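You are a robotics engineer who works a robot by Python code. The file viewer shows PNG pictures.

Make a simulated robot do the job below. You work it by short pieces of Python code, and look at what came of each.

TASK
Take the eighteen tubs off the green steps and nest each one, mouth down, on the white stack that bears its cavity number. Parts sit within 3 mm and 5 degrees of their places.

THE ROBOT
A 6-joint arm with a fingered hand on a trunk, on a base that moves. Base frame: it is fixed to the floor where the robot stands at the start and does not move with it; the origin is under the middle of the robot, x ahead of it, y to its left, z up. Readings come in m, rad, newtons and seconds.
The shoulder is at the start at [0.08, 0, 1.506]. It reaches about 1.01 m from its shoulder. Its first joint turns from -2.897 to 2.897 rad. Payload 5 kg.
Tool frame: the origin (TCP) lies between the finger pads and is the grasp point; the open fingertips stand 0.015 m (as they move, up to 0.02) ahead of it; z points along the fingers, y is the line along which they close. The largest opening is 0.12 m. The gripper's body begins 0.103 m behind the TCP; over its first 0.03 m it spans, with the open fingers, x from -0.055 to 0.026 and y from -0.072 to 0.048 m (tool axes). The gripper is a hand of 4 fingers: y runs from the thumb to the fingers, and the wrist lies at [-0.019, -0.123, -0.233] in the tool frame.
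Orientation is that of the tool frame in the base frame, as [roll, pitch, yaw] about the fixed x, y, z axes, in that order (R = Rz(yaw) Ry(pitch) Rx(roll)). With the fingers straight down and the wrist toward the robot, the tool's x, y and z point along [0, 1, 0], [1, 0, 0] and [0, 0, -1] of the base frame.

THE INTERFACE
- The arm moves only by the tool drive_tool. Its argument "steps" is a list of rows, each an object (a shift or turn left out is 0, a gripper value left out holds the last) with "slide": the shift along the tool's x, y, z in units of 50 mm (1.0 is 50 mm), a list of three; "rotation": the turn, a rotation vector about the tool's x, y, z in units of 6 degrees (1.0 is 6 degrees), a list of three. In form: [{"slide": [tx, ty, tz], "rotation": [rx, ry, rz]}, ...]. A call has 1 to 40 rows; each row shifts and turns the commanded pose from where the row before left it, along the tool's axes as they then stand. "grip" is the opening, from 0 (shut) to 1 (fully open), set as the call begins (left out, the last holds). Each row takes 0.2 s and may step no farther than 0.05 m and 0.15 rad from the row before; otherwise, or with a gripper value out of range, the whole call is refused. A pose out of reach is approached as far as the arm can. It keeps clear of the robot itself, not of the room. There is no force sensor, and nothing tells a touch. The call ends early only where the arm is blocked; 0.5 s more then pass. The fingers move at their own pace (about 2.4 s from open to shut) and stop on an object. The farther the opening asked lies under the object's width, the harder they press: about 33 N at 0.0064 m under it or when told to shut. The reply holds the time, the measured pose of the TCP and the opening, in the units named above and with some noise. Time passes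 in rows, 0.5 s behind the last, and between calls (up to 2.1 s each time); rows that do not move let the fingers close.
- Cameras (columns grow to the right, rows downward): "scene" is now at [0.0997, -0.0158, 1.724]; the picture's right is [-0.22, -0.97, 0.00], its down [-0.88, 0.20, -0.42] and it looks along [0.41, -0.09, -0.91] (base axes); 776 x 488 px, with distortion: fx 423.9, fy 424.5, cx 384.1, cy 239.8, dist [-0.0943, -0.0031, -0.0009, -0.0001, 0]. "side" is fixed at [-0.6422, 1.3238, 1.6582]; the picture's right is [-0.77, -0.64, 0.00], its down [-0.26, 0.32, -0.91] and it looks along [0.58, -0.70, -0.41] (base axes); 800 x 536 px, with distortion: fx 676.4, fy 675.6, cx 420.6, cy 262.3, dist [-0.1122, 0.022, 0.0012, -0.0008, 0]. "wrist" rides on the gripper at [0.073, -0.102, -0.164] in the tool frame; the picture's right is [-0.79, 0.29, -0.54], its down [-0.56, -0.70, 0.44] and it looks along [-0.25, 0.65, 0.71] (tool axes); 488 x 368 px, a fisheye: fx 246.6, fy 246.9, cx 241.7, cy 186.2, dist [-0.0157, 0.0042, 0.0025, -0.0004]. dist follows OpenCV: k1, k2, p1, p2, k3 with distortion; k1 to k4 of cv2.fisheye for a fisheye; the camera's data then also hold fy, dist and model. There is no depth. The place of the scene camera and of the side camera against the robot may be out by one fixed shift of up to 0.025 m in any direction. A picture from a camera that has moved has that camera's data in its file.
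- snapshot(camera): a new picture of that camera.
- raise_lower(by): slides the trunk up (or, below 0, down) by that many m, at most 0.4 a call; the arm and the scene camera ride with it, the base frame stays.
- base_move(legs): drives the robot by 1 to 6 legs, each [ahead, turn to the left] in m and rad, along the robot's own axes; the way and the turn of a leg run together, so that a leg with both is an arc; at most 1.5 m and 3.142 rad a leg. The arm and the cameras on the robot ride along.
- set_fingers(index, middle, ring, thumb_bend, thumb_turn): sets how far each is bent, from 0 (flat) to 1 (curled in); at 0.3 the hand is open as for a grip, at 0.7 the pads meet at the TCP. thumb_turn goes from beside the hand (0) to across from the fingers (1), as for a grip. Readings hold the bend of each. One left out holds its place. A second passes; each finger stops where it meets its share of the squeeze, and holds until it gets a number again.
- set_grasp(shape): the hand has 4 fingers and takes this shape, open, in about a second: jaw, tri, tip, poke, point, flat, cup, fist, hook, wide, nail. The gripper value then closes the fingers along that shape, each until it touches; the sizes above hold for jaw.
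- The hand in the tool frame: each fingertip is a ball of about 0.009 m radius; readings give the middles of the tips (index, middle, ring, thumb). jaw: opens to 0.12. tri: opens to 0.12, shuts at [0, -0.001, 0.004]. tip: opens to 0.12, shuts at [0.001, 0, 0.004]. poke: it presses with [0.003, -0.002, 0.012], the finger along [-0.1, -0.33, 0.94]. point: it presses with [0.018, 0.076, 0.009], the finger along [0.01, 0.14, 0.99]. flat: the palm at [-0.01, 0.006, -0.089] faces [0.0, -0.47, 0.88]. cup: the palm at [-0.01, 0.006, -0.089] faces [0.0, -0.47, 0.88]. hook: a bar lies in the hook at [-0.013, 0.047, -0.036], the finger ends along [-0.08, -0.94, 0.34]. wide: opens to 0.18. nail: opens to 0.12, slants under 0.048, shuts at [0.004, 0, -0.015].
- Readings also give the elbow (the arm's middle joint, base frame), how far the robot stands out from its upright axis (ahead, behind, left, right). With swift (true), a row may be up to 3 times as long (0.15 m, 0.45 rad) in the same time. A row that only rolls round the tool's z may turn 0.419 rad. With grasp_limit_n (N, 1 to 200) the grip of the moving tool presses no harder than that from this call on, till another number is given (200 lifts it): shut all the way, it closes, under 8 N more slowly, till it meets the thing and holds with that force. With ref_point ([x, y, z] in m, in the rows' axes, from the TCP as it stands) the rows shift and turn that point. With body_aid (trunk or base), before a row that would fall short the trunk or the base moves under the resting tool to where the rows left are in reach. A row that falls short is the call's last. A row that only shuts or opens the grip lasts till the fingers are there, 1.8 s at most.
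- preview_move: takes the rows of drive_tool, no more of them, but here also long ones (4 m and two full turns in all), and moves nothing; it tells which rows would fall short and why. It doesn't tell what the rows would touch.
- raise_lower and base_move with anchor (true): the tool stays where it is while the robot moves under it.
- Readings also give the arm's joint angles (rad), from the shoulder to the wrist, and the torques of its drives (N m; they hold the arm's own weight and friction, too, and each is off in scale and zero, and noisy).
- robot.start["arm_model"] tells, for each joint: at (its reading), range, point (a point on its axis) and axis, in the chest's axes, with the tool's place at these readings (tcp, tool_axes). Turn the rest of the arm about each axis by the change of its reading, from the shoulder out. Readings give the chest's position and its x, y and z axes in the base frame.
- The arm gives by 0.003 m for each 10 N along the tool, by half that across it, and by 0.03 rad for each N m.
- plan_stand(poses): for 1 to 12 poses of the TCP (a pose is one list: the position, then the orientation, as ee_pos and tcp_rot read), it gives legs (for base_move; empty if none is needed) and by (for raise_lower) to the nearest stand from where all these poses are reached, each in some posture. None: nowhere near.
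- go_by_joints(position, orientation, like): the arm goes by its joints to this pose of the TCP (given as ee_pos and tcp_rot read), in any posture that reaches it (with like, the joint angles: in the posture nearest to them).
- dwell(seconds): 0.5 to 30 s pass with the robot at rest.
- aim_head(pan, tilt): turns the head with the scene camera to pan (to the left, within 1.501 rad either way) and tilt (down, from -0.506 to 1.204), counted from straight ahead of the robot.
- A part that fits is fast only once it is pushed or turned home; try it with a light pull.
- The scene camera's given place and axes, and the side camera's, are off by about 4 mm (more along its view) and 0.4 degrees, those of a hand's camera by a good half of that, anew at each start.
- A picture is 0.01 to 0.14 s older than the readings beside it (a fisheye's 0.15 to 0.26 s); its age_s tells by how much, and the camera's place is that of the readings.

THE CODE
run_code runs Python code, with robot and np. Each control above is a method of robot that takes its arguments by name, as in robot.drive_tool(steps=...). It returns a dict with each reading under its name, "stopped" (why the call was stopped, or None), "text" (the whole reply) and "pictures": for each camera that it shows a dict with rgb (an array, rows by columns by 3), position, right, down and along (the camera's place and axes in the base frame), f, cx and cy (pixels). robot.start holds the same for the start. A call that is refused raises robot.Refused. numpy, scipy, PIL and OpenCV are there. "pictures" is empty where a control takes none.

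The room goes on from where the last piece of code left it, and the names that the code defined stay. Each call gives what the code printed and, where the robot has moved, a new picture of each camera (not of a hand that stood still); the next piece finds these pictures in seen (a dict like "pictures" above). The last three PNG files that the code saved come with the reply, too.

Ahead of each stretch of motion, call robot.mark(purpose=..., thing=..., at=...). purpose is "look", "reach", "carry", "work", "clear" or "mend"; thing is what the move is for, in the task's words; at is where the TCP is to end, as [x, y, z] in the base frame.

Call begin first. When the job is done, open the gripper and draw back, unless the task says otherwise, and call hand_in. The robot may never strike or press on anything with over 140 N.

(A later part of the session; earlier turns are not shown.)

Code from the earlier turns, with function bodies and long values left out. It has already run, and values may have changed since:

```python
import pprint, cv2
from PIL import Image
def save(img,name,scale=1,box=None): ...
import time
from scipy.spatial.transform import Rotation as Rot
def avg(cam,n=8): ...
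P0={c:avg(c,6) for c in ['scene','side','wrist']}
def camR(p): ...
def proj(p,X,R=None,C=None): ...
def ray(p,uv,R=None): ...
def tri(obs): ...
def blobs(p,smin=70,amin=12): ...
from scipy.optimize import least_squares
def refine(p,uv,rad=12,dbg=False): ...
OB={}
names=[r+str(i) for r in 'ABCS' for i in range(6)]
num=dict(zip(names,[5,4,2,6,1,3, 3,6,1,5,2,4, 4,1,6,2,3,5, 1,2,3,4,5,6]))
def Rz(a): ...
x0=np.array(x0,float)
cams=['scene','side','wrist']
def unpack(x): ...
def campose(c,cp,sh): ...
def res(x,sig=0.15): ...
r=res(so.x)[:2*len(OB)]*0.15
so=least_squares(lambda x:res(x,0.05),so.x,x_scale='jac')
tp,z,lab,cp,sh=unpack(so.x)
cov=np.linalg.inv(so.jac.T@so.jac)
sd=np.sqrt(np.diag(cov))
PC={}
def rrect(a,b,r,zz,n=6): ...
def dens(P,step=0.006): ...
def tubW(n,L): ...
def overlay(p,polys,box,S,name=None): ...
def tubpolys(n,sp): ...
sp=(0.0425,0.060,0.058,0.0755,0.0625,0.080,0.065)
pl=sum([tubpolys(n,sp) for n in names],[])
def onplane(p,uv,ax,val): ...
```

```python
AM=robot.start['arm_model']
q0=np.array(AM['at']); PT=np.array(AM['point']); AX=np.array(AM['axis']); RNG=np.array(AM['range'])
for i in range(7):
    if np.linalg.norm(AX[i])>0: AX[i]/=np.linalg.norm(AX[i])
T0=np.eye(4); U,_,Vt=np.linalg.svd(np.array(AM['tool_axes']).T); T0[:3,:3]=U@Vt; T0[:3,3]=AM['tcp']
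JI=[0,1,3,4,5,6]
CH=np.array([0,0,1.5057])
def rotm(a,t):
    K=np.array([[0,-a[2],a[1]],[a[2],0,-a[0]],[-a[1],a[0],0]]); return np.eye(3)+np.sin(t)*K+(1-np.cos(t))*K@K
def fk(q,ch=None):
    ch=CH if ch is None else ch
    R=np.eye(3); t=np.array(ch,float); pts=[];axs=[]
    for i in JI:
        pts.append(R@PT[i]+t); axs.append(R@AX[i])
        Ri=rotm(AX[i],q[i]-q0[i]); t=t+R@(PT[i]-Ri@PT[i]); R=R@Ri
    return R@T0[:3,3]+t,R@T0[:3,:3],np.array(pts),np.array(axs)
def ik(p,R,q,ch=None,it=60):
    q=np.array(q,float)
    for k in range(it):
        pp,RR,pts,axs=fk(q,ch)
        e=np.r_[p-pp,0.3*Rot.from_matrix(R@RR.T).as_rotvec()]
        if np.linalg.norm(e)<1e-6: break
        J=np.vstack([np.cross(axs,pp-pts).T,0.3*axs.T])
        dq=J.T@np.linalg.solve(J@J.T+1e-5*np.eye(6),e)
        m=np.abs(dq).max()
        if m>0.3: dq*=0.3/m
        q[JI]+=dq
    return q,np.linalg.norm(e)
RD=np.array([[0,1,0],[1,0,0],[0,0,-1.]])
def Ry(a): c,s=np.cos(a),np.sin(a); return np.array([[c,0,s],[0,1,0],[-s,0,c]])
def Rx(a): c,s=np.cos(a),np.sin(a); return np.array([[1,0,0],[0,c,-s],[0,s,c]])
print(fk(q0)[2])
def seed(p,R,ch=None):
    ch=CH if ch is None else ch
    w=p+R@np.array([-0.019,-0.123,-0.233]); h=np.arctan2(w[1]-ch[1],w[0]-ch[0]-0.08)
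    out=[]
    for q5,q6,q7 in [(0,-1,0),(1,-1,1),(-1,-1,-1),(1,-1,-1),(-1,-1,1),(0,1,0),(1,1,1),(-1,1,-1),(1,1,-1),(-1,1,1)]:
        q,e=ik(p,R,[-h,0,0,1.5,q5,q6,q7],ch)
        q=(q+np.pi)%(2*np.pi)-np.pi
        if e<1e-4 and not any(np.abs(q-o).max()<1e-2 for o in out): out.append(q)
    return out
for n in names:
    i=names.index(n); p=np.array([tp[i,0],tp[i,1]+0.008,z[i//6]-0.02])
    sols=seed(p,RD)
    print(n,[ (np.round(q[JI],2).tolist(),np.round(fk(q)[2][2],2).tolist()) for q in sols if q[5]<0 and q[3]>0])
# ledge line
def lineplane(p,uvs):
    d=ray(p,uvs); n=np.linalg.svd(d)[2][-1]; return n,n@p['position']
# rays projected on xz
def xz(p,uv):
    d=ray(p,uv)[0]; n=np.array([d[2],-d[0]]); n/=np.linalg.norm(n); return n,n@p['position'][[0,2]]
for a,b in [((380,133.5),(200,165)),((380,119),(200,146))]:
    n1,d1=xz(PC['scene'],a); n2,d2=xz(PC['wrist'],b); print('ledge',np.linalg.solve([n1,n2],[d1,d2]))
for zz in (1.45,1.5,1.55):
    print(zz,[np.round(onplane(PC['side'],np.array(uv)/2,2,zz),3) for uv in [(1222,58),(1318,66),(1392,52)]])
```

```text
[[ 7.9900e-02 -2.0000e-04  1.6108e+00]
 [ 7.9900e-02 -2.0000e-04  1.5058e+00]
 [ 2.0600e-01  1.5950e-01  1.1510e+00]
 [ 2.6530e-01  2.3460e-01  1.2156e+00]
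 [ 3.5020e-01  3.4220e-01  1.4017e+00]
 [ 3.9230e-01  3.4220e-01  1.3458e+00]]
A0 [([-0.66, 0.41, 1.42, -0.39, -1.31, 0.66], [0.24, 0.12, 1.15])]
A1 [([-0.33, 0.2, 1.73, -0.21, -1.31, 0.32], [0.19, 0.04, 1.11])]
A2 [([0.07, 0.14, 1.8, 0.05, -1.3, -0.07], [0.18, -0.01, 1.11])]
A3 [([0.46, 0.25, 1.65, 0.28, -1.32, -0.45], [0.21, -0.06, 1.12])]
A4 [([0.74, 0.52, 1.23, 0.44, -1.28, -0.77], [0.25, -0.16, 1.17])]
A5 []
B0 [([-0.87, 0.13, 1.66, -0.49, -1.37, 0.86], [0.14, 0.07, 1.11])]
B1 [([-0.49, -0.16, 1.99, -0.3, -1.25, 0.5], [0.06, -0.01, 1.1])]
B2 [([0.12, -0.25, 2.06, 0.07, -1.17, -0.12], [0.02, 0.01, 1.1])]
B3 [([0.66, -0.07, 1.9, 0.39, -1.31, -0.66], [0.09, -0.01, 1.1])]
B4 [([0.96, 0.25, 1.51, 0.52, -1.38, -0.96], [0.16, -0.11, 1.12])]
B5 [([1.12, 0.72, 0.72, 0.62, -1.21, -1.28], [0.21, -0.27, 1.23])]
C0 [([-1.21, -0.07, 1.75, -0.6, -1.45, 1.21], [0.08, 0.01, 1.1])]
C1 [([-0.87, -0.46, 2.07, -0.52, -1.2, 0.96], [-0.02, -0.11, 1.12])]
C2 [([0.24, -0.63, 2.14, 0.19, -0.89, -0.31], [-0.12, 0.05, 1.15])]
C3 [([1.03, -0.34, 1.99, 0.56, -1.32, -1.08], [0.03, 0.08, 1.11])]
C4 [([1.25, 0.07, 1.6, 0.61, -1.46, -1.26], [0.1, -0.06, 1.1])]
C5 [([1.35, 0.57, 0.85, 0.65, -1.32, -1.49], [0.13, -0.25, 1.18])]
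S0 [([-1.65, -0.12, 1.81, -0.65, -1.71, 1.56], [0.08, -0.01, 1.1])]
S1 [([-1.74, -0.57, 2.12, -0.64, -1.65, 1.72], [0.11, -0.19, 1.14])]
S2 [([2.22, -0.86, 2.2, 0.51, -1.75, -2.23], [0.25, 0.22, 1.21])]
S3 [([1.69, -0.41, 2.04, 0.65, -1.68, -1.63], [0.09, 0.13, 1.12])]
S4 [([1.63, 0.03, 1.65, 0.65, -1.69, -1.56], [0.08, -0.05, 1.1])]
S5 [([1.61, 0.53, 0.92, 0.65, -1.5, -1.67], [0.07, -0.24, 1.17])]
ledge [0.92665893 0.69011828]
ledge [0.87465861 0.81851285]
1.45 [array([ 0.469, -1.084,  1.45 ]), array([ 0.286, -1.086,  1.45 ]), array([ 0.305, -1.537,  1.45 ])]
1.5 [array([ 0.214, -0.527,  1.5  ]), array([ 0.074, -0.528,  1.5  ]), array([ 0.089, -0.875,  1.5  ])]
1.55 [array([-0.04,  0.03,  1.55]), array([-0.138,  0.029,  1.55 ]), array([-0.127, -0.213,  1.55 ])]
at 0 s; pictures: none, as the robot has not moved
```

```python
CMD={'p':np.array([0.4728,0.3622,1.1683]),'R':RD.copy()}
def rows_from(wps,p=None,R=None):
    p=CMD['p'].copy() if p is None else p; R=CMD['R'].copy() if R is None else R
    rows=[]
    for pw,Rw in wps:
        pw=np.array(pw,float)
        rows.append({'slide':(R.T@(pw-p)/0.05).tolist(),'rotation':(Rot.from_matrix(R.T@Rw).as_rotvec()/np.radians(6)).tolist()})
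        p,R=pw,Rw
    return rows
def pv(wps):
    r=robot.preview_move(steps=rows_from(wps))
    return r
r=pv([((0.478,0.35,1.03),RD),((0.478,-0.01,1.03),RD),((0.45,-0.01,0.96),RD),((0.42,-0.01,0.96),RD),((0.39,-0.01,0.96),RD),((0.36,-0.01,0.96),RD),((0.328,-0.01,0.96),RD),((0.328,-0.01,0.863),RD)])
print(r)
r=pv([((0.478,0.35,1.03),RD),((0.328,0.35,0.96),RD),((0.328,0.25,0.96),RD),((0.328,0.2,0.96),RD),((0.328,0.168,0.96),RD),((0.328,0.168,0.863),RD),((0.328,0.14,0.863),RD),((0.328,0.11,0.863),RD),((0.328,0.08,0.863),RD),((0.328,0.05,0.863),RD)])
print(r['text'])
r=pv([((0.478,0.35,1.03),RD),((0.478,-0.2,1.03),RD),((0.328,-0.2,0.96),RD),((0.178,-0.2,0.96),RD),((0.178,-0.1,0.96),RD),((0.178,-0.012,0.96),RD),((0.178,-0.012,0.863),RD)])
print(r['text'])
print(robot.plan_stand(poses=[[0.328,-0.012,0.863,np.pi,0,np.pi/2]]))
print(robot.plan_stand(poses=[[0.629,-0.555,0.963,np.pi,0,np.pi/2],[0.178,-0.012,0.863,np.pi,0,np.pi/2]]))
```

```text
{'stopped': None, 'text': "would fall short: row 4, 5, 6, 7, 8 (row 4: the arm would meet the robot's body; short by 0.03 m and 0.0 rad; no clear posture reaches the last pose from here; it does with the base 0.1 m ahead and 0.0 to the left; it does with the tool turned by [0.367, -0.367, 0.0] rad about the base axes; with body_aid the robot looks for a place from which the rows are in reach)\nfingertips at the last pose, as now bent (base frame): [[0.396, -0.002, 0.86], [0.397, -0.024, 0.859], [0.397, -0.046, 0.864], [0.259, -0.01, 0.862]]", 'would fall short': "row 4, 5, 6, 7, 8 (row 4: the arm would meet the robot's body; short by 0.03 m and 0.0 rad; no clear posture reaches the last pose from here; it does with the base 0.1 m ahead and 0.0 to the left; it does with the tool turned by [0.367, -0.367, 0.0] rad about the base axes; with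 body_aid the robot looks for a place from which the rows are in reach)", 'fingertips at the last pose, as now bent (base frame)': [[0.396, -0.002, 0.86], [0.397, -0.024, 0.859], [0.397, -0.046, 0.864], [0.259, -0.01, 0.862]], 'pictures': {}}
would fall short: row 5, 6, 7, 8, 9, 10 (row 5: the arm would meet the robot's body; short by 0.03 m and 0.0 rad; no clear posture reaches the last pose from here; it does with the base 0.1 m ahead and 0.0 to the left; it does with the tool turned by [0.367, -0.367, 0.0] rad about the base axes; with body_aid the robot looks for a place from which the rows are in reach)
fingertips at the last pose, as now bent (base frame): [[0.396, 0.058, 0.86], [0.397, 0.036, 0.859], [0.397, 0.014, 0.864], [0.259, 0.05, 0.862]]
every row is in reach
fingertips at the last pose, as now bent (base frame): [[0.246, -0.004, 0.86], [0.247, -0.026, 0.859], [0.247, -0.048, 0.864], [0.109, -0.012, 0.862]]
{'stopped': None, 'text': 'legs: [[0.0, 0.785], [0.1061, 0.0], [0.0, -0.785]]\nby: 0.0', 'legs': [[0.0, 0.785], [0.1061, 0.0], [0.0, -0.785]], 'by': 0.0, 'pictures': {}}
{'stopped': None, 'text': 'legs: [[0.0, -1.25], [0.2372, 0.0], [0.0, 1.25]]\nby: 0.0', 'legs': [[0.0, -1.25], [0.2372, 0.0], [0.0, 1.25]], 'by': 0.0, 'pictures': {}}
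at 0 s; pictures: scene, wrist, side
```

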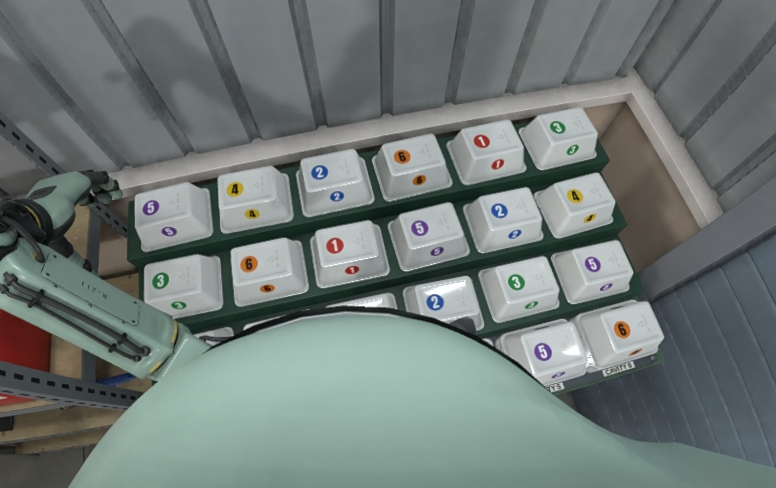

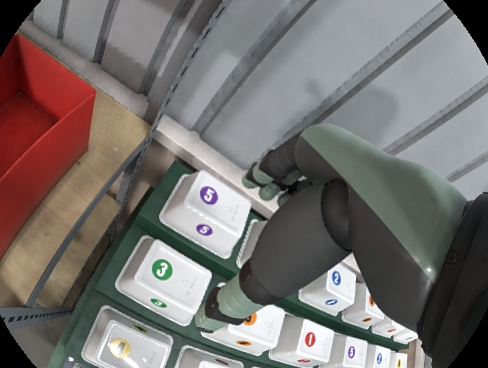

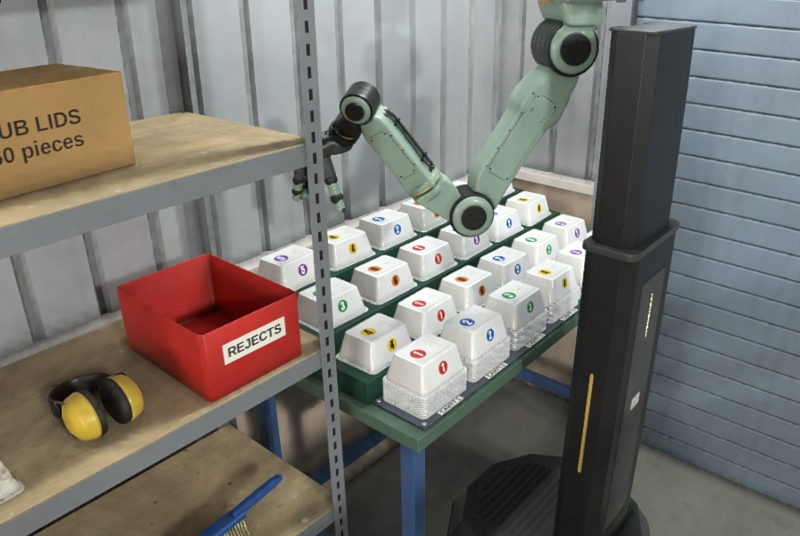

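```python
import re
def firstfail(wps):
    r=pv(wps); t=r['text']
    m=re.search(r'would fall short: row (\d+)',t)
    return (int(m.group(1)) if m else None), t
def track(wps,q,ch=None,p=None,R=None,step=0.02):
    if p is None: p,R=fk(q,ch)[:2]
    qs=[]
    for pw,Rw in wps:
        pw=np.array(pw,float); rv=Rot.from_matrix(R.T@Rw).as_rotvec()
        n=max(1,int(np.ceil(max(np.linalg.norm(pw-p)/step,np.linalg.norm(rv)/0.1))))
        for k in range(1,n+1):
            q,e=ik(p+(pw-p)*k/n,R@Rot.from_rotvec(rv*k/n).as_matrix(),q,ch)
        qs.append((q.copy(),e)); p,R=pw,Rw
    return qs
BD=[]
for zz in (0.863,0.96,1.04):
  for yy in (0.25,0.21,0.168,0.1,0.02,-0.06,-0.12,-0.16,-0.2):
    wps=[((0.5,0.35,1.05),RD),((0.52,yy,zz),RD)]+[((0.52-0.008*k,yy,zz),RD) for k in range(1,39)]
    f,t=firstfail(wps)
    if f is None: print(zz,yy,'free'); continue
    qs=track(wps[:f],q0); q=qs[-2][0]; e=fk(q)[2][2]
    BD.append((q,qs[-1][0]))
    print(zz,yy,'last ok x',round(wps[f-2][0][0],3),'elbow',np.round(e,3),'q',np.round(q[JI],2),t[t.find('(row'):][:50])
```

```text
0.863 0.25 free
0.863 0.21 free
0.863 0.168 last ok x 0.416 elbow [ 0.013 -0.047  1.105] q [-0.61 -0.3   1.95 -0.39 -1.13  0.68] (row 16: the arm would meet the robot's body; shor
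0.863 0.1 last ok x 0.456 elbow [ 0.007 -0.023  1.104] q [-0.31 -0.28  1.94 -0.21 -1.05  0.36] (row 11: the arm would meet the robot's body; shor
0.863 0.02 last ok x 0.464 elbow [-1.000e-03 -0.000e+00  1.105e+00] q [-0.   -0.29  1.95 -0.   -1.01  0.  ] (row 10: the arm would meet the robot's body; shor
0.863 -0.06 last ok x 0.456 elbow [0.007 0.023 1.104] q [ 0.3  -0.28  1.94  0.21 -1.05 -0.35] (row 11: the arm would meet the robot's body; shor
0.863 -0.12 last ok x 0.424 elbow [0.012 0.043 1.105] q [ 0.56 -0.29  1.95  0.36 -1.12 -0.63] (row 15: the arm would meet the robot's body; shor
0.863 -0.16 last ok x 0.368 elbow [0.013 0.072 1.109] q [ 0.83 -0.34  1.98  0.49 -1.22 -0.9 ] (row 22: the arm would meet the robot's body; shor
0.863 -0.2 free
0.96 0.25 free
0.96 0.21 free
0.96 0.168 last ok x 0.4 elbow [ 0.013 -0.051  1.105] q [-0.65 -0.3   2.24 -0.38 -1.41  0.6 ] (row 18: the arm would meet the robot's body; shor
0.96 0.1 last ok x 0.448 elbow [ 0.012 -0.023  1.103] q [-0.32 -0.27  2.22 -0.19 -1.33  0.3 ] (row 12: the arm would meet the robot's body; shor
0.96 0.02 last ok x 0.448 elbow [-0.006 -0.     1.106] q [-0.   -0.31  2.25 -0.   -1.3   0.  ] (row 12: the arm would meet the robot's body; shor
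0.96 -0.06 last ok x 0.448 elbow [0.011 0.022 1.103] q [ 0.31 -0.27  2.22  0.19 -1.33 -0.3 ] (row 12: the arm would meet the robot's body; shor
0.96 -0.12 last ok x 0.408 elbow [0.012 0.046 1.105] q [ 0.6  -0.3   2.24  0.35 -1.4  -0.56] (row 17: the arm would meet the robot's body; shor
0.96 -0.16 free
0.96 -0.2 free
1.04 0.25 last ok x 0.224 elbow [ 0.074 -0.064  1.102] q [-1.48 -0.25  2.46 -0.73 -2.02  1.09] (row 40: joint 5 at its end (1 is at the shoulder)
1.04 0.21 free
1.04 0.168 last ok x 0.344 elbow [ 0.015 -0.069  1.108] q [-0.81 -0.33  2.52 -0.46 -1.7   0.64] (row 25: the arm would meet the robot's body; shor
1.04 0.1 last ok x 0.408 elbow [ 0.008 -0.028  1.104] q [-0.37 -0.28  2.48 -0.22 -1.59  0.3 ] (row 17: the arm would meet the robot's body; shor
1.04 0.02 last ok x 0.416 elbow [-0.005 -0.     1.106] q [-0.   -0.3   2.5  -0.   -1.55  0.  ] (row 16: the arm would meet the robot's body; shor
1.04 -0.06 last ok x 0.408 elbow [0.008 0.028 1.104] q [ 0.37 -0.29  2.49  0.22 -1.59 -0.3 ] (row 17: the arm would meet the robot's body; shor
1.04 -0.12 last ok x 0.36 elbow [0.013 0.059 1.107] q [ 0.73 -0.31  2.51  0.41 -1.67 -0.57] (row 23: the arm would meet the robot's body; shor
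1.04 -0.16 free
1.04 -0.2 free
at 0 s; pictures: scene, wrist, side
```

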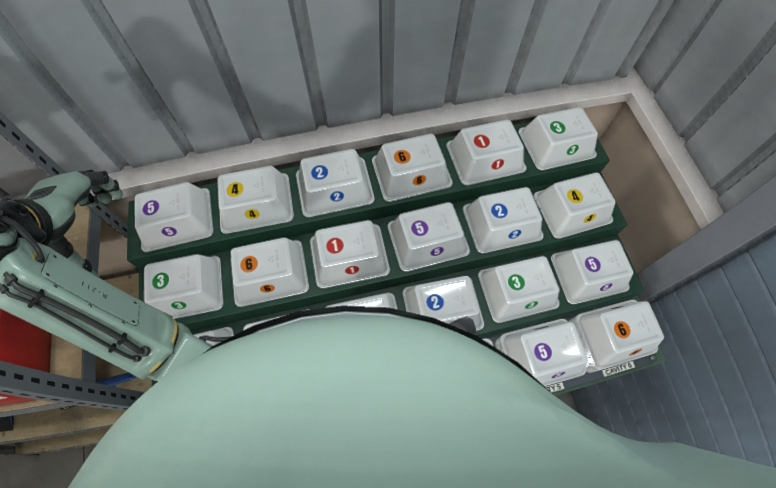

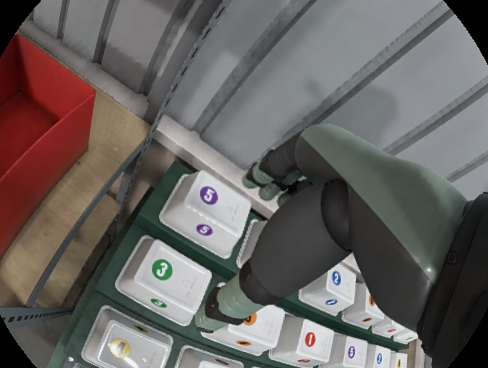

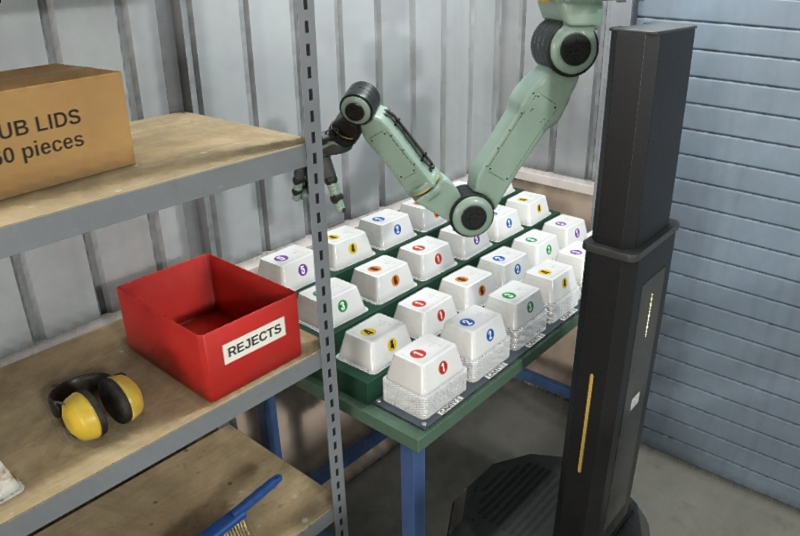

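```python
from scipy.interpolate import BSpline
from scipy.spatial.transform import Slerp
WO=np.array([-0.019,-0.123,-0.233])
pts0=fk(q0)[2]; L1=np.linalg.norm(pts0[2]-pts0[1]); L2=np.linalg.norm(pts0[4]-pts0[2])
WO=T0[:3,:3].T@(PT[5]-T0[:3,3]); HAX=T0[:3,:3].T@AX[6]
fe=(pts0[4]-pts0[2])/L2; FOFF=np.arcsin(AX[4][2])-np.arcsin(fe[2])
print(L1,L2,WO,HAX,np.degrees(FOFF))
BASE={'sh':np.array([0.08,0,1.5058]),'hd':0.0}
def arm(P,Rs,B=None):
    B=BASE if B is None else B
    W=P+Rs@WO; rel=(W-B['sh'])@Rz(B['hd']); rho=np.hypot(rel[:,0],rel[:,1]); dz=-rel[:,2]; d=np.hypot(rho,dz)
    hd=np.arctan2(rel[:,1],rel[:,0])
    al=np.arctan2(rho,dz)-np.arccos(np.clip((L1**2+d**2-L2**2)/(2*L1*d),-1,1))
    er=L1*np.sin(al); ez=-L1*np.cos(al)
    e=np.arctan2(-dz-ez,rho-er)+FOFF
    f=np.c_[np.cos(e)*np.cos(hd),np.cos(e)*np.sin(hd),np.sin(e)]
    q6=np.arccos(np.clip(np.sum(f*((Rs@HAX)@Rz(B['hd'])),1),-1,1))
    return dict(ex=0.08+er*np.cos(hd),ez=B['sh'][2]+ez,q6=q6,d=d,rho=rho,hd=hd,al=al)
H=0.065; TA,TB=0.0425,0.06; FA,FB=0.0625,0.08; DR=0.25
TUB={n:dict(p=np.array([tp[i,0],tp[i,1],z[i//6]]),yaw=tp[i,2]) for i,n in enumerate(names)}
present=set(names)
def sdbox(dx,dy,dz):
    D=np.stack([dx,dy,dz],-1)
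    return np.linalg.norm(np.maximum(D,0),axis=-1)+np.minimum(D.max(-1),0)
def steps():
    return [(np.mean([TUB0[r+str(i)]['p'][0] for i in range(6)])-0.075,TUB0[r+'1']['p'][2]-H) for r in 'ABC']
import copy
TUB0=copy.deepcopy(TUB)
def clear(X,hx,hy,pres):
    # X: centres of a flat plate (half sizes hx,hy); distance to every tub and step
    O=np.array([TUB[n]['p'] for n in sorted(pres)])
    dz=X[:,None,2]-O[None,:,2]; g=DR*np.clip(-dz,0,0.08)
    d=sdbox(np.abs(X[:,None,0]-O[None,:,0])-hx-TA-g,np.abs(X[:,None,1]-O[None,:,1])-hy-TB-g,dz)
    ds=np.stack([sdbox(xs-X[:,0]-hx,np.full(len(X),-1.0),X[:,2]-zs) for xs,zs in steps()],1)
    return np.c_[d,ds]
def slerpR(R0,R1,u):
    rv=Rot.from_matrix(R0.T@R1).as_rotvec()
    return R0@Rot.from_rotvec(np.outer(u,rv)).as_matrix()
def smooth(u): u=np.clip(u,0,1); return u*u*(3-2*u)
NS=70
def plan(p0,R0,p1,R1,pres,carry=None,up0=0.012,up1=0.03,t0=True,B=None,verbose=True,m=0.022):
    """carry: vector from TCP to the centre of the mouth (base axes). Straight up by up0, a spline, straight down by up1."""
    a=np.array(p0,float)+[0,0,up0]; b=np.array(p1,float)+[0,0,up1]
    B=BASE if B is None else B
    # first guess round the column
    via=[a]
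    sx=B['sh'][0]
    ya=a[1]+(R0@WO)[1]; yb=b[1]+(R1@WO)[1]
    def near(p,y):
        return p[0]<sx+0.3 and abs(y)<0.22
    if near(a,ya): via.append(np.array([sx+0.2,np.sign(ya)*0.22+0.02,0]))
    if ya*yb<0 and min(a[0],b[0])<sx+0.38:
        via+= [np.array([sx+0.39,np.sign(ya)*0.08,0]),np.array([sx+0.39,np.sign(yb)*0.08,0])]
    if near(b,yb): via.append(np.array([sx+0.2,np.sign(yb)*0.22+0.02,0]))
    via.append(b); via=np.array(via); 
    s=np.r_[0,np.cumsum(np.linalg.norm(np.diff(via[:,:2],axis=0),axis=1))]
    nc=int(np.clip(6+s[-1]/0.09,7,16))
    kn=np.r_[[0]*3,np.linspace(0,1,nc-2),[1]*3]
    u=np.linspace(0,1,NS); Bm=BSpline.design_matrix(u,kn,3).toarray()
    g=np.linspace(0,s[-1],nc-2)[1:-1]
    C=np.c_[np.interp(g,s,via[:,0]),np.interp(g,s,via[:,1]),np.maximum(np.interp(g,[0,s[-1]],[a[2],b[2]]),0.98)+0.02]
    def path(x):
        c1=a+[0,0,abs(x[0])+0.008] if t0 else a+(x[2:5]-a)*0.4
        cp=np.vstack([a,c1,x[2:].reshape(-1,3),b+[0,0,abs(x[1])+0.006],b]); P=Bm@cp
        sl=np.r_[0,np.cumsum(np.linalg.norm(np.diff(P,axis=0),axis=1))]
        return P,slerpR(R0,R1,smooth((sl/sl[-1]-0.05)/0.8)),sl
    def clr(P,Rs):
        if carry is not None: return clear(P+carry,FA+0.002,FB+0.002,pres)
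        f=P+Rs@np.array([-0.014,0.063,0.005]); t=P+Rs@np.array([0,-0.063,0.003])
        return np.c_[clear(f,0,0.022,pres),clear(t,0,0,pres)]-0.009
    d0=clr(a[None],R0[None])[0]; d1=clr(b[None],R1[None])[0]
    A0=arm(np.array([a,b]),np.array([R0,R1]),B)
    def cost(x):
        P,Rs,sl=path(x); A=arm(P,Rs,B); d=clr(P,Rs)
        mm=np.minimum(m,np.minimum(d0[None]+0.25*sl[:,None],d1[None]+0.25*(sl[-1]-sl)[:,None]))
        r=[np.diff(P,axis=0).ravel()*3,np.diff(P,2,axis=0).ravel()*14,np.diff(np.unwrap(A['hd']))*0.25]
        r.append(12*np.maximum(mm-d,0).max(1))
        r.append(12*np.maximum(min(0.032,A0['ex'].min())-A['ex'],0))
        r.append(4*np.maximum(A['q6']-1.965,0)); r.append(10*np.maximum(A['d']-max(0.73,A0['d'].max()),0))
        r.append(10*np.maximum(P[:,1]-0.37,0))
        return np.concatenate(r)
    so=least_squares(cost,np.r_[0.02,0.02,C.ravel()],max_nfev=60,x_scale=0.02)
    P,Rs,sl=path(so.x); A=arm(P,Rs,B); d=clr(P,Rs).min(1)
    mid=(sl>0.07)&(sl[-1]-sl>0.05)
    info=dict(len=sl[-1]+up0+up1,ex=A['ex'].min(),q6=A['q6'].max(),d=A['d'].max(),rho=A['rho'].min(),clr=d[mid].min() if mid.any() else d.min(),clr_all=d.min(),zmax=P[:,2].max())
    if verbose: print({k:round(float(v),3) for k,v in info.items()})
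    P=np.vstack([np.linspace(p0,a,4)[:-1],P,np.linspace(b,p1,8)[1:]]) if up0>0 else np.vstack([P,np.linspace(b,p1,8)[1:]])
    Rs=np.concatenate([[R0]*3,Rs,[R1]*7]) if up0>0 else np.concatenate([Rs,[R1]*7])
    return P,Rs,info
DEP=0.014
PHI={n:0.0 for n in names}
PHI.update({'B0':10,'C4':10,'C1':-16,'C3':3})
def gpose(n,tub=None):
    t=TUB[n] if tub is None else tub
    return t['p']+[0,0,-DEP],Rz(t['yaw'])@Rx(np.radians(PHI[n]))@RD
def ppose(n,extra=0.008):
    s=TUB['S'+str(num[n]-1)]
    return s['p']+[0,0,-DEP+extra],Rz(s['yaw'])@Rx(np.radians(PHI[n]))@RD
PL={}
t=time.time()
for n in names[:18]:
    if n in('C2',): continue
    p0,R0=gpose(n); p1,R1=ppose(n,0.012)
    print(n,num[n],end=' ')
    PL[n]=plan(p0,R0,p1,R1,present-{n},carry=np.array([0,0,DEP-H]),up0=0.008,up1=0.065)
print(time.time()-t)
import PIL.ImageDraw as D
def drawpaths(paths,name):
    im=Image.new('RGB',(1400,1150),'white'); d=D.Draw(im)
    f=lambda p:(520-p[1]*1100,800-p[0]*1100)
    for n in names:
        p=TUB[n]['p']; d.rectangle([f(p+[TA,TB,0]),f(p-[TA,TB,0])],outline='gray'); d.text(f(p),n+':'+str(num[n]),fill='black')
    for k,(n,(P,Rs,i)) in enumerate(paths.items()):
        c=tuple(int(v) for v in cv2.applyColorMap(np.uint8([[k*255//max(1,len(paths))]]),cv2.COLORMAP_JET)[0,0]*0.8)
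        d.line([f(p) for p in P],fill=c,width=2)
        s=np.r_[0,np.cumsum(np.linalg.norm(np.diff(P[:,:2],axis=0),axis=1))]
        d.line([(50+a*1100,1130-(p[2]-0.85)*1100) for a,p in zip(s,P)],fill=c,width=2)
    im.save(name)
drawpaths(PL,'a.png')
```

```text
0.4090089730067056 0.34208686031474517 [-0.0194301  -0.1229233  -0.23299355] [-3.96016721e-05  6.01790513e-01  7.98653978e-01] 6.4934203184662325
A0 5 {'len': 0.998, 'ex': 0.032, 'q6': 1.89, 'd': 0.607, 'rho': 0.237, 'clr': 0.021, 'clr_all': 0.008, 'zmax': 1.071}
A1 4 {'len': 0.757, 'ex': 0.032, 'q6': 1.882, 'd': 0.537, 'rho': 0.211, 'clr': 0.021, 'clr_all': 0.008, 'zmax': 1.043}
A2 2 {'len': 0.67, 'ex': 0.032, 'q6': 1.854, 'd': 0.52, 'rho': 0.143, 'clr': 0.021, 'clr_all': 0.008, 'zmax': 1.055}
A3 6 {'len': 0.695, 'ex': 0.07, 'q6': 1.781, 'd': 0.665, 'rho': 0.375, 'clr': 0.021, 'clr_all': 0.008, 'zmax': 1.022}
A4 1 {'len': 1.021, 'ex': 0.032, 'q6': 1.921, 'd': 0.656, 'rho': 0.226, 'clr': 0.021, 'clr_all': 0.008, 'zmax': 1.078}
A5 3 {'len': 0.838, 'ex': 0.047, 'q6': 1.883, 'd': 0.783, 'rho': 0.047, 'clr': 0.022, 'clr_all': 0.008, 'zmax': 1.024}
B0 3 {'len': 0.853, 'ex': 0.032, 'q6': 1.947, 'd': 0.532, 'rho': 0.084, 'clr': 0.021, 'clr_all': 0.007, 'zmax': 1.089}
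B1 6 {'len': 0.933, 'ex': 0.032, 'q6': 1.825, 'd': 0.665, 'rho': 0.244, 'clr': 0.021, 'clr_all': 0.008, 'zmax': 1.042}
B2 1 {'len': 0.624, 'ex': 0.019, 'q6': 1.91, 'd': 0.459, 'rho': 0.232, 'clr': 0.022, 'clr_all': 0.008, 'zmax': 1.022}
B3 5 {'len': 0.467, 'ex': 0.076, 'q6': 1.881, 'd': 0.516, 'rho': 0.306, 'clr': 0.022, 'clr_all': 0.008, 'zmax': 1.006}
B4 2 {'len': 0.938, 'ex': 0.032, 'q6': 1.866, 'd': 0.594, 'rho': 0.143, 'clr': 0.021, 'clr_all': 0.008, 'zmax': 1.092}
B5 4 {'len': 0.593, 'ex': 0.077, 'q6': 1.881, 'd': 0.731, 'rho': 0.22, 'clr': 0.022, 'clr_all': 0.008, 'zmax': 1.01}
C0 4 {'len': 0.905, 'ex': 0.032, 'q6': 1.884, 'd': 0.523, 'rho': 0.21, 'clr': 0.021, 'clr_all': 0.008, 'zmax': 1.064}
C1 1 {'len': 0.416, 'ex': 0.025, 'q6': 2.097, 'd': 0.509, 'rho': 0.237, 'clr': 0.014, 'clr_all': 0.008, 'zmax': 0.971}
C3 2 {'len': 0.849, 'ex': 0.032, 'q6': 1.802, 'd': 0.472, 'rho': 0.132, 'clr': 0.022, 'clr_all': 0.008, 'zmax': 1.07}
C4 3 {'len': 0.522, 'ex': 0.07, 'q6': 1.941, 'd': 0.607, 'rho': 0.084, 'clr': 0.021, 'clr_all': 0.008, 'zmax': 0.972}
C5 5 {'len': 0.367, 'ex': 0.076, 'q6': 1.881, 'd': 0.708, 'rho': 0.4, 'clr': 0.021, 'clr_all': 0.008, 'zmax': 0.974}
34.92180776596069
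at 0 s; pictures: a.png
```

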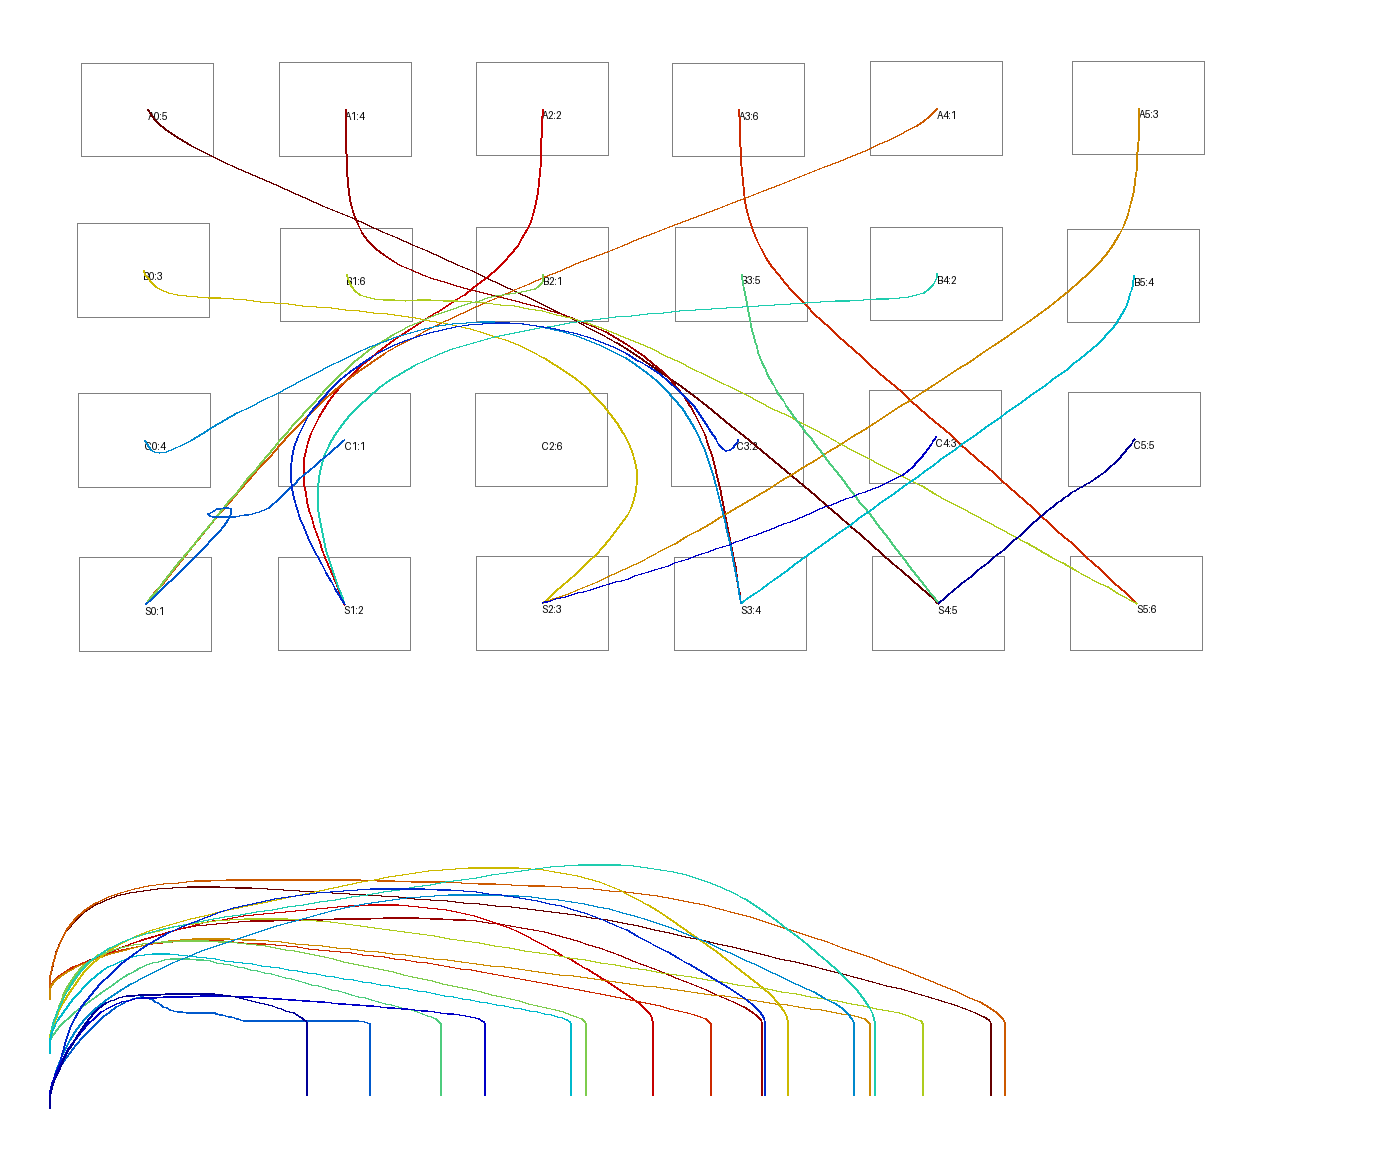

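```python
import inspect
from scipy.ndimage import gaussian_filter1d
TAN1=0.022
src_plan=plan
def plan(p0,R0,p1,R1,pres,carry=None,up0=0.012,up1=0.03,t0=True,B=None,verbose=True,m=0.022,tan0=0.014,tan1=0.022,via0=None):
    a=np.array(p0,float)+[0,0,up0]; b=np.array(p1,float)+[0,0,up1]
    B=BASE if B is None else B
    via=[a]; sx=B['sh'][0]
    ya=a[1]+(R0@WO)[1]; yb=b[1]+(R1@WO)[1]
    near=lambda p,y: p[0]<sx+0.2 and abs(y)<0.18
    if near(a,ya): via.append(np.array([sx+0.2,np.sign(ya)*0.2+0.02,0]))
    if ya*yb<0 and min(a[0],b[0])<sx+0.38:
        via+= [np.array([sx+0.39,np.sign(ya)*min(0.08,abs(ya)),0]),np.array([sx+0.39,np.sign(yb)*min(0.08,abs(yb)),0])]
    if near(b,yb): via.append(np.array([sx+0.2,np.sign(yb)*0.2+0.02,0]))
    via.append(b); via=np.array(via)
    s=np.r_[0,np.cumsum(np.linalg.norm(np.diff(via[:,:2],axis=0),axis=1)+1e-6)]
    nc=int(np.clip(5.5+s[-1]/0.11,6,14))
    kn=np.r_[[0]*3,np.linspace(0,1,nc-2),[1]*3]
    u=np.linspace(0,1,NS); Bm=BSpline.design_matrix(u,kn,3).toarray()
    g=np.linspace(0,s[-1],nc-2)[1:-1]
    C=np.c_[np.interp(g,s,via[:,0]),np.interp(g,s,via[:,1]),np.maximum(np.interp(g,[0,s[-1]],[a[2],b[2]]),0.97 if carry is not None else 0.93)+0.02]
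    def path(x):
        c1=a+[0,0,abs(x[0])+tan0] if t0 else a+(x[2:5]-a)*0.35
        cp=np.vstack([a,c1,x[2:].reshape(-1,3),b+[0,0,abs(x[1])+tan1],b]); P=Bm@cp
        sl=np.r_[0,np.cumsum(np.linalg.norm(np.diff(P,axis=0),axis=1))]
        return P,slerpR(R0,R1,smooth((sl/sl[-1]-0.05)/0.8)),sl
    def clr(P,Rs):
        if carry is not None: return clear(P+carry,FA+0.002,FB+0.002,pres)
        f=P+Rs@np.array([-0.014,0.063,0.005]); t=P+Rs@np.array([0,-0.063,0.003])
        return np.c_[clear(f,0,0.022,pres),clear(t,0,0,pres)]-0.009
    d0=clr(a[None],R0[None])[0]; d1=clr(b[None],R1[None])[0]
    A0=arm(np.array([a,b]),np.array([R0,R1]),B)
    def cost(x):
        P,Rs,sl=path(x); A=arm(P,Rs,B); d=clr(P,Rs)
        mm=np.minimum(m,np.minimum(d0[None]+0.25*sl[:,None],d1[None]+0.25*(sl[-1]-sl)[:,None]))
        r=[np.diff(P,axis=0).ravel()*3,np.diff(P,2,axis=0).ravel()*20,np.diff(np.unwrap(A['hd']))*0.2]
        r.append(12*np.maximum(mm-d,0).max(1))
        r.append(12*np.maximum(min(0.032,A0['ex'].min())-A['ex'],0))
        r.append(4*np.maximum(A['q6']-max(1.965,A0['q6'].max()),0)); r.append(10*np.maximum(A['d']-max(0.73,A0['d'].max()),0))
        r.append(10*np.maximum(P[:,1]-0.37,0))
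        return np.concatenate(r)
    so=least_squares(cost,np.r_[0.01,0.01,C.ravel()],max_nfev=100,x_scale=0.02)
    P,Rs,sl=path(so.x); A=arm(P,Rs,B); d=clr(P,Rs).min(1)
    mid=(sl>0.07)&(sl[-1]-sl>0.05)
    info=dict(len=sl[-1]+up0+up1,ex=A['ex'].min(),q6=A['q6'].max(),d=A['d'].max(),rho=A['rho'].min(),clr=d[mid].min() if mid.any() else d.min(),clr_all=d.min(),zmax=P[:,2].max())
    if verbose: print({k:round(float(v),3) for k,v in info.items()})
    if up0>0: P=np.vstack([np.linspace(p0,a,4)[:-1],P]); Rs=np.concatenate([[R0]*3,Rs])
    if up1>0: P=np.vstack([P,np.linspace(b,p1,8)[1:]]); Rs=np.concatenate([Rs,[R1]*7])
    return P,Rs,info
def timed(P,Rs,B=None,vmax=0.047,acc=0.014,dec=0.008,an=0.012,vend=0.003,v0=0.005):
    s=np.r_[0,np.cumsum(np.linalg.norm(np.diff(P,axis=0),axis=1)+1e-9)]
    ds=0.001; g=np.linspace(0,s[-1],int(s[-1]/ds)+2); ds=g[1]
    Q=np.stack([np.interp(g,s,P[:,k]) for k in range(3)],1)
    sl=Slerp(s,Rot.from_matrix(Rs)); RQ=sl(np.clip(g,0,s[-1]))
    T=np.gradient(Q,ds,axis=0); T=gaussian_filter1d(T,8,axis=0,mode='nearest'); kap=np.linalg.norm(np.gradient(T,ds,axis=0),axis=1)
    hd=np.unwrap(arm(Q,RQ.as_matrix(),B)['hd'])
    w=np.r_[(RQ[:-1].inv()*RQ[1:]).magnitude()/ds,0]
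    v=np.minimum.reduce([np.full(len(g),vmax),np.sqrt(an/(kap+1e-6)),0.2/(np.abs(np.gradient(hd,ds))+1e-6),0.12/(w+1e-6)])
    v[0]=min(v[0],v0); v[-1]=vend
    for i in range(1,len(v)): v[i]=min(v[i],np.sqrt(v[i-1]**2+2*acc*ds))
    for i in range(len(v)-2,-1,-1): v[i]=min(v[i],np.sqrt(v[i+1]**2+2*(dec if s[-1]-g[i]<0.08 else acc)*ds))
    t=np.r_[0,np.cumsum(2*ds/(v[1:]+v[:-1]))]
    n=int(np.ceil(t[-1])); sg=np.clip(np.interp(np.linspace(0,t[-1],n+1)[1:],t,g),0,s[-1])
    return [(np.array([np.interp(x,s,P[:,k]) for k in range(3)]),sl(x).as_matrix()) for x in sg]
# order: 2-D lengths of the empty moves round the column
def geo(a,b,sx=0.08):
    nodes=[np.array(a[:2]),np.array(b[:2])]+[np.array(v) for v in [(sx+.16,.20),(sx+.25,.215),(sx+.33,.16),(sx+.385,.07),(sx+.385,-.03),(sx+.33,-.13),(sx+.25,-.18),(sx+.16,-.15)]]
    def ok(p,q):
        P=np.c_[np.linspace(p,q,25),np.full(25,0.97)]
        return arm(P,np.array([RD]*25),{'sh':np.array([sx,0,1.5058]),'hd':0})['ex'].min()>0.012
    N=len(nodes); Dm=np.full((N,N),9.)
    for i in range(N):
        for j in range(N):
            if i!=j and ok(nodes[i],nodes[j]): Dm[i,j]=np.linalg.norm(nodes[i]-nodes[j])
    for k in range(N): Dm=np.minimum(Dm,Dm[:,k:k+1]+Dm[k:k+1])
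    return Dm[0,1]
ph1=[n for n in names[:18] if n not in('C1','C2','C0')]
cst={(j,n):geo(TUB['S%d'%j]['p'],TUB[n]['p']) for j in range(6) for n in ph1}
from functools import lru_cache
import sys
@lru_cache(None)
def best(j,rem):
    if not rem: return (geo(TUB['S%d'%j]['p'],TUB['C1']['p']+[0.15,0,0]) if (j,'end') not in cst else cst[j,'end']),()
    o=[]
    for n in rem:
        c,seq=best(num[n]-1,rem-{n}); o.append((c+cst[j,n],(n,)+seq))
    return min(o)
for j in range(6): cst[j,'end']=geo(TUB['S%d'%j]['p'],TUB['C1']['p']+[0.15,0,0])
c,seq=best(4,frozenset(ph1)-{'A0'})
print(c,[(n,num[n]-1) for n in ('A0',)+seq])
```

```text
5.368465928739638 [('A0', 4), ('A5', 2), ('A3', 5), ('B5', 3), ('A4', 0), ('B0', 2), ('B2', 0), ('A1', 3), ('C3', 1), ('A2', 1), ('B1', 5), ('C5', 4), ('C4', 2), ('B3', 4), ('B4', 1)]
at 0 s; pictures: none, as the robot has not moved
```

```python
c2,seq2=best(0,frozenset(ph1)-{'A0','A4'}); print(c2+cst[4,'A4'],seq2)
LOG=[]
def poseR(r): return Rot.from_euler('xyz',r['tcp_rot']).as_matrix()
def report(r,tag=''):
    global LAST
    LAST=r; LOG.append((tag,{k:v for k,v in r.items() if k!='pictures'},copy.deepcopy(CMD)))
    e=np.array(r['ee_pos'])-CMD['p']; er=np.degrees(Rot.from_matrix(poseR(r)@CMD['R'].T).as_rotvec())
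    print(tag,'t',r['time_s'],'stopped',r['stopped'],'pos',r['ee_pos'],'err mm',np.round(e*1e3,1),'deg',np.round(er,2),'w',r['grip_width'],'chest',r['chest position'])
def go(wps,tag='',check=True,**kw):
    rows=rows_from(wps)
    assert len(rows)<=40,len(rows)
    if check:
        t=robot.preview_move(steps=rows)['text']
        assert t.startswith('every row'),t
    r=robot.drive_tool(steps=rows,**kw)
    CMD['p'],CMD['R']=np.array(wps[-1][0]),wps[-1][1]
    report(r,tag+' (%d rows)'%len(rows)); return r
p1,R1=gpose('A0')
P,Rs,info=plan(CMD['p'],CMD['R'],p1,R1,present,up0=0,up1=0.03,t0=False,tan1=0.04)
w=timed(P,Rs); print(np.round([a for a,b in w],3))
robot.mark(purpose='reach',thing='tub 5 on the top step',at=p1.tolist())
r=go(w,'reach A0')
print(r['text'])
```

```text
5.383444231110003 ('A1', 'B4', 'A2', 'B1', 'C5', 'A5', 'B2', 'B0', 'B3', 'C4', 'A3', 'B5', 'C3')
{'len': 0.267, 'ex': 0.206, 'q6': 2.006, 'd': 0.596, 'rho': 0.436, 'clr': 0.05, 'clr_all': 0.015, 'zmax': 1.168}
[[0.482 0.361 1.162]
 [0.501 0.358 1.147]
 [0.53  0.353 1.123]
 [0.562 0.348 1.092]
 [0.595 0.343 1.063]
 [0.618 0.34  1.037]
 [0.627 0.338 1.011]
 [0.627 0.338 0.99 ]
 [0.627 0.338 0.976]
 [0.627 0.338 0.969]]
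reach A0 (10 rows) t 2.5 stopped None pos [0.6274, 0.3376, 0.9701] err mm [-0.1 -0.6  1.1] deg [-0.06  0.26  0.14] w 0.1195 chest [-0.0008, 0.0004, 1.5057]
time_s: 2.5
ee_pos: [0.6274, 0.3376, 0.9701]
tcp_rot: [-3.137, 0.001, 1.596]
grip_width: 0.1195
shape: jaw
bend: [0.3, 0.3, 0.3, 0.3, 0.97]
fingertips: [[0.008, 0.0681, 0.0038], [-0.014, 0.0683, 0.0046], [-0.0348, 0.0687, -0.0006], [0.0007, -0.0706, 0.0016]]
joint angles: [-0.639, 0.394, 0.0, 1.459, -0.365, -1.321, 0.606]
joint torques: [1.2, 23.62, -1.39, 8.27, -0.95, 1.18, 0.09]
elbow: [0.2369, 0.1121, 1.1444]
joints allow a turn about the tool's z of: [1.396, -2.094]
trunk travel left (down, up): [-0.785, 0.055]
robot x, y, heading: [-0.0007, 0.0011, 0.007]
stands out: [0.719, 0.296, 0.426, 0.338]
chest position: [-0.0008, 0.0004, 1.5057]
chest axes: [[1.0, 0.0, 0.0], [0.0, 1.0, -0.0001], [0.0, 0.0001, 1.0]]
head pan, tilt: [-0.225, 1.138]
at 2 s; pictures: scene, wrist, side
```

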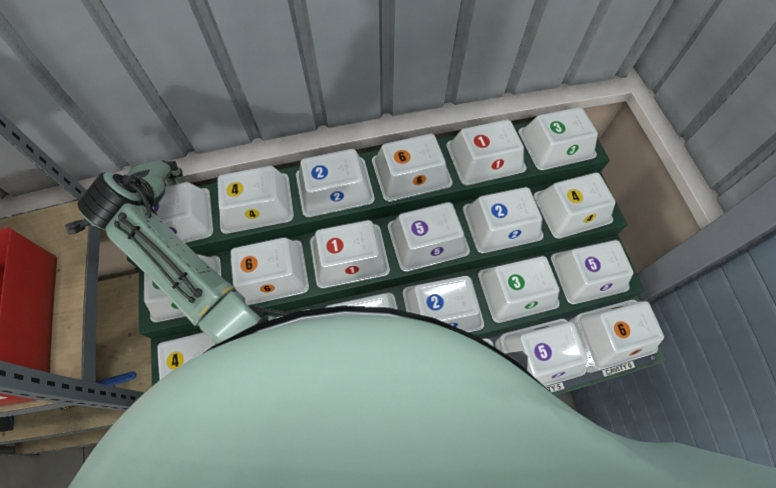

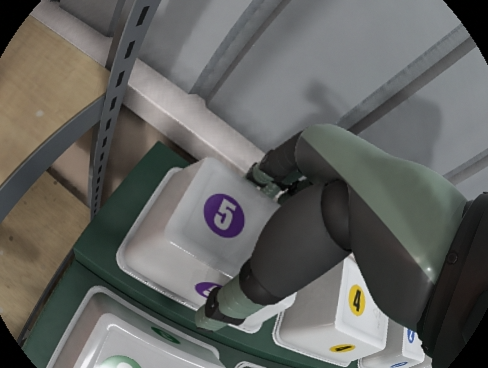

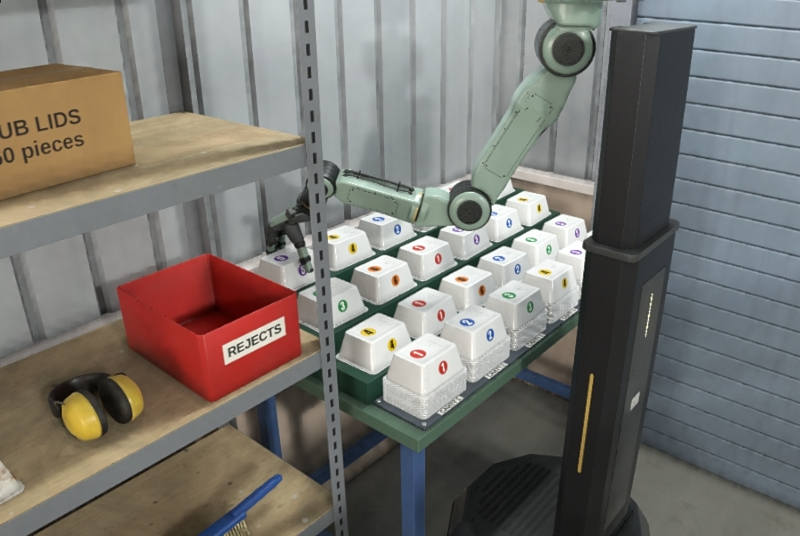

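```python
def fixcam(p,c):
    q=dict(p); i=cams.index(c)
    if c=='wrist':
        Rt=camR(p)@camR(P0['wrist']).T     # hand's turn since the start
        R=Rt@Rot.from_rotvec(cp[i,3:]).as_matrix()@camR(P0['wrist']); q['position']=p['position']+Rt@cp[i,:3]
    else:
        Rt=camR(p)@camR(P0[c]).T
        R=Rt@Rot.from_rotvec(cp[i,3:]).as_matrix()@camR(P0[c]); q['position']=p['position']+Rt@cp[i,:3]+sh
    q['right'],q['down'],q['along']=R.T; return q
P1={c:avg(c,3) for c in cams}
print(P1['wrist']['position'],seen['wrist']['position'],P1['wrist']['r']['text'])
def labelW(t,k):
    L=np.array([0,lab[0],0]) if k=='T' else np.array([-lab[1],0,-lab[2]])
    return Rz(t['yaw'])@L+t['p']
def tubpl(t,R=None):
    R=Rz(t['yaw']) if R is None else R
    return [(dens(rrect(TA,TB,0.006,0))@R.T+t['p'],(255,0,0)),(dens(rrect(FA,FB,0.013,-H))@R.T+t['p'],(255,0,255))]
def tipspl(r,cam):
    R=poseR(r); out=[]
    for t in r['fingertips']:
        X=np.array(r['ee_pos'])+R@t; d=X-cam['position']; d/=np.linalg.norm(d); a=np.cross(d,[0,0,1]); a/=np.linalg.norm(a); b=np.cross(d,a)
        th=np.linspace(0,2*np.pi,24)[:,None]; out.append((X+0.009*(np.cos(th)*a+np.sin(th)*b),(0,255,255)))
    return out
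W=fixcam(P1['wrist'],'wrist')
for n,k,rad in [('A0','T',32),('A1','T',22),('A1','F',18)]:
    uv=proj(W,labelW(TUB[n],k)); print(n,k,uv,np.array(refine(W,uv,rad))-uv)
pl=sum([tubpl(TUB[n]) for n in ['A0','A1','B0']],[])
overlay(W,pl+tipspl(LAST,W),(100,130,400,368),5,'a.png')
S=fixcam(P1['side'],'side'); overlay(S,pl+tipspl(LAST,S),(245,195,345,300),12,'b.png')
S=fixcam(P1['scene'],'scene'); overlay(S,pl+tipspl(LAST,S),(110,140,230,260),10,'c.png');
```

```text
[0.5234 0.4091 1.134 ] [0.5234 0.4091 1.134 ] taken
A0 T [221.96073474 214.76263626] [1.54990201 0.37988865]
A1 T [354.90967516 299.9539827 ] [ 1.49190366 -0.04690583]
A1 F [340.21872172 348.04023297] [ 1.75334161 -0.19407973]
at 2 s; pictures: a.png, b.png, c.png
```

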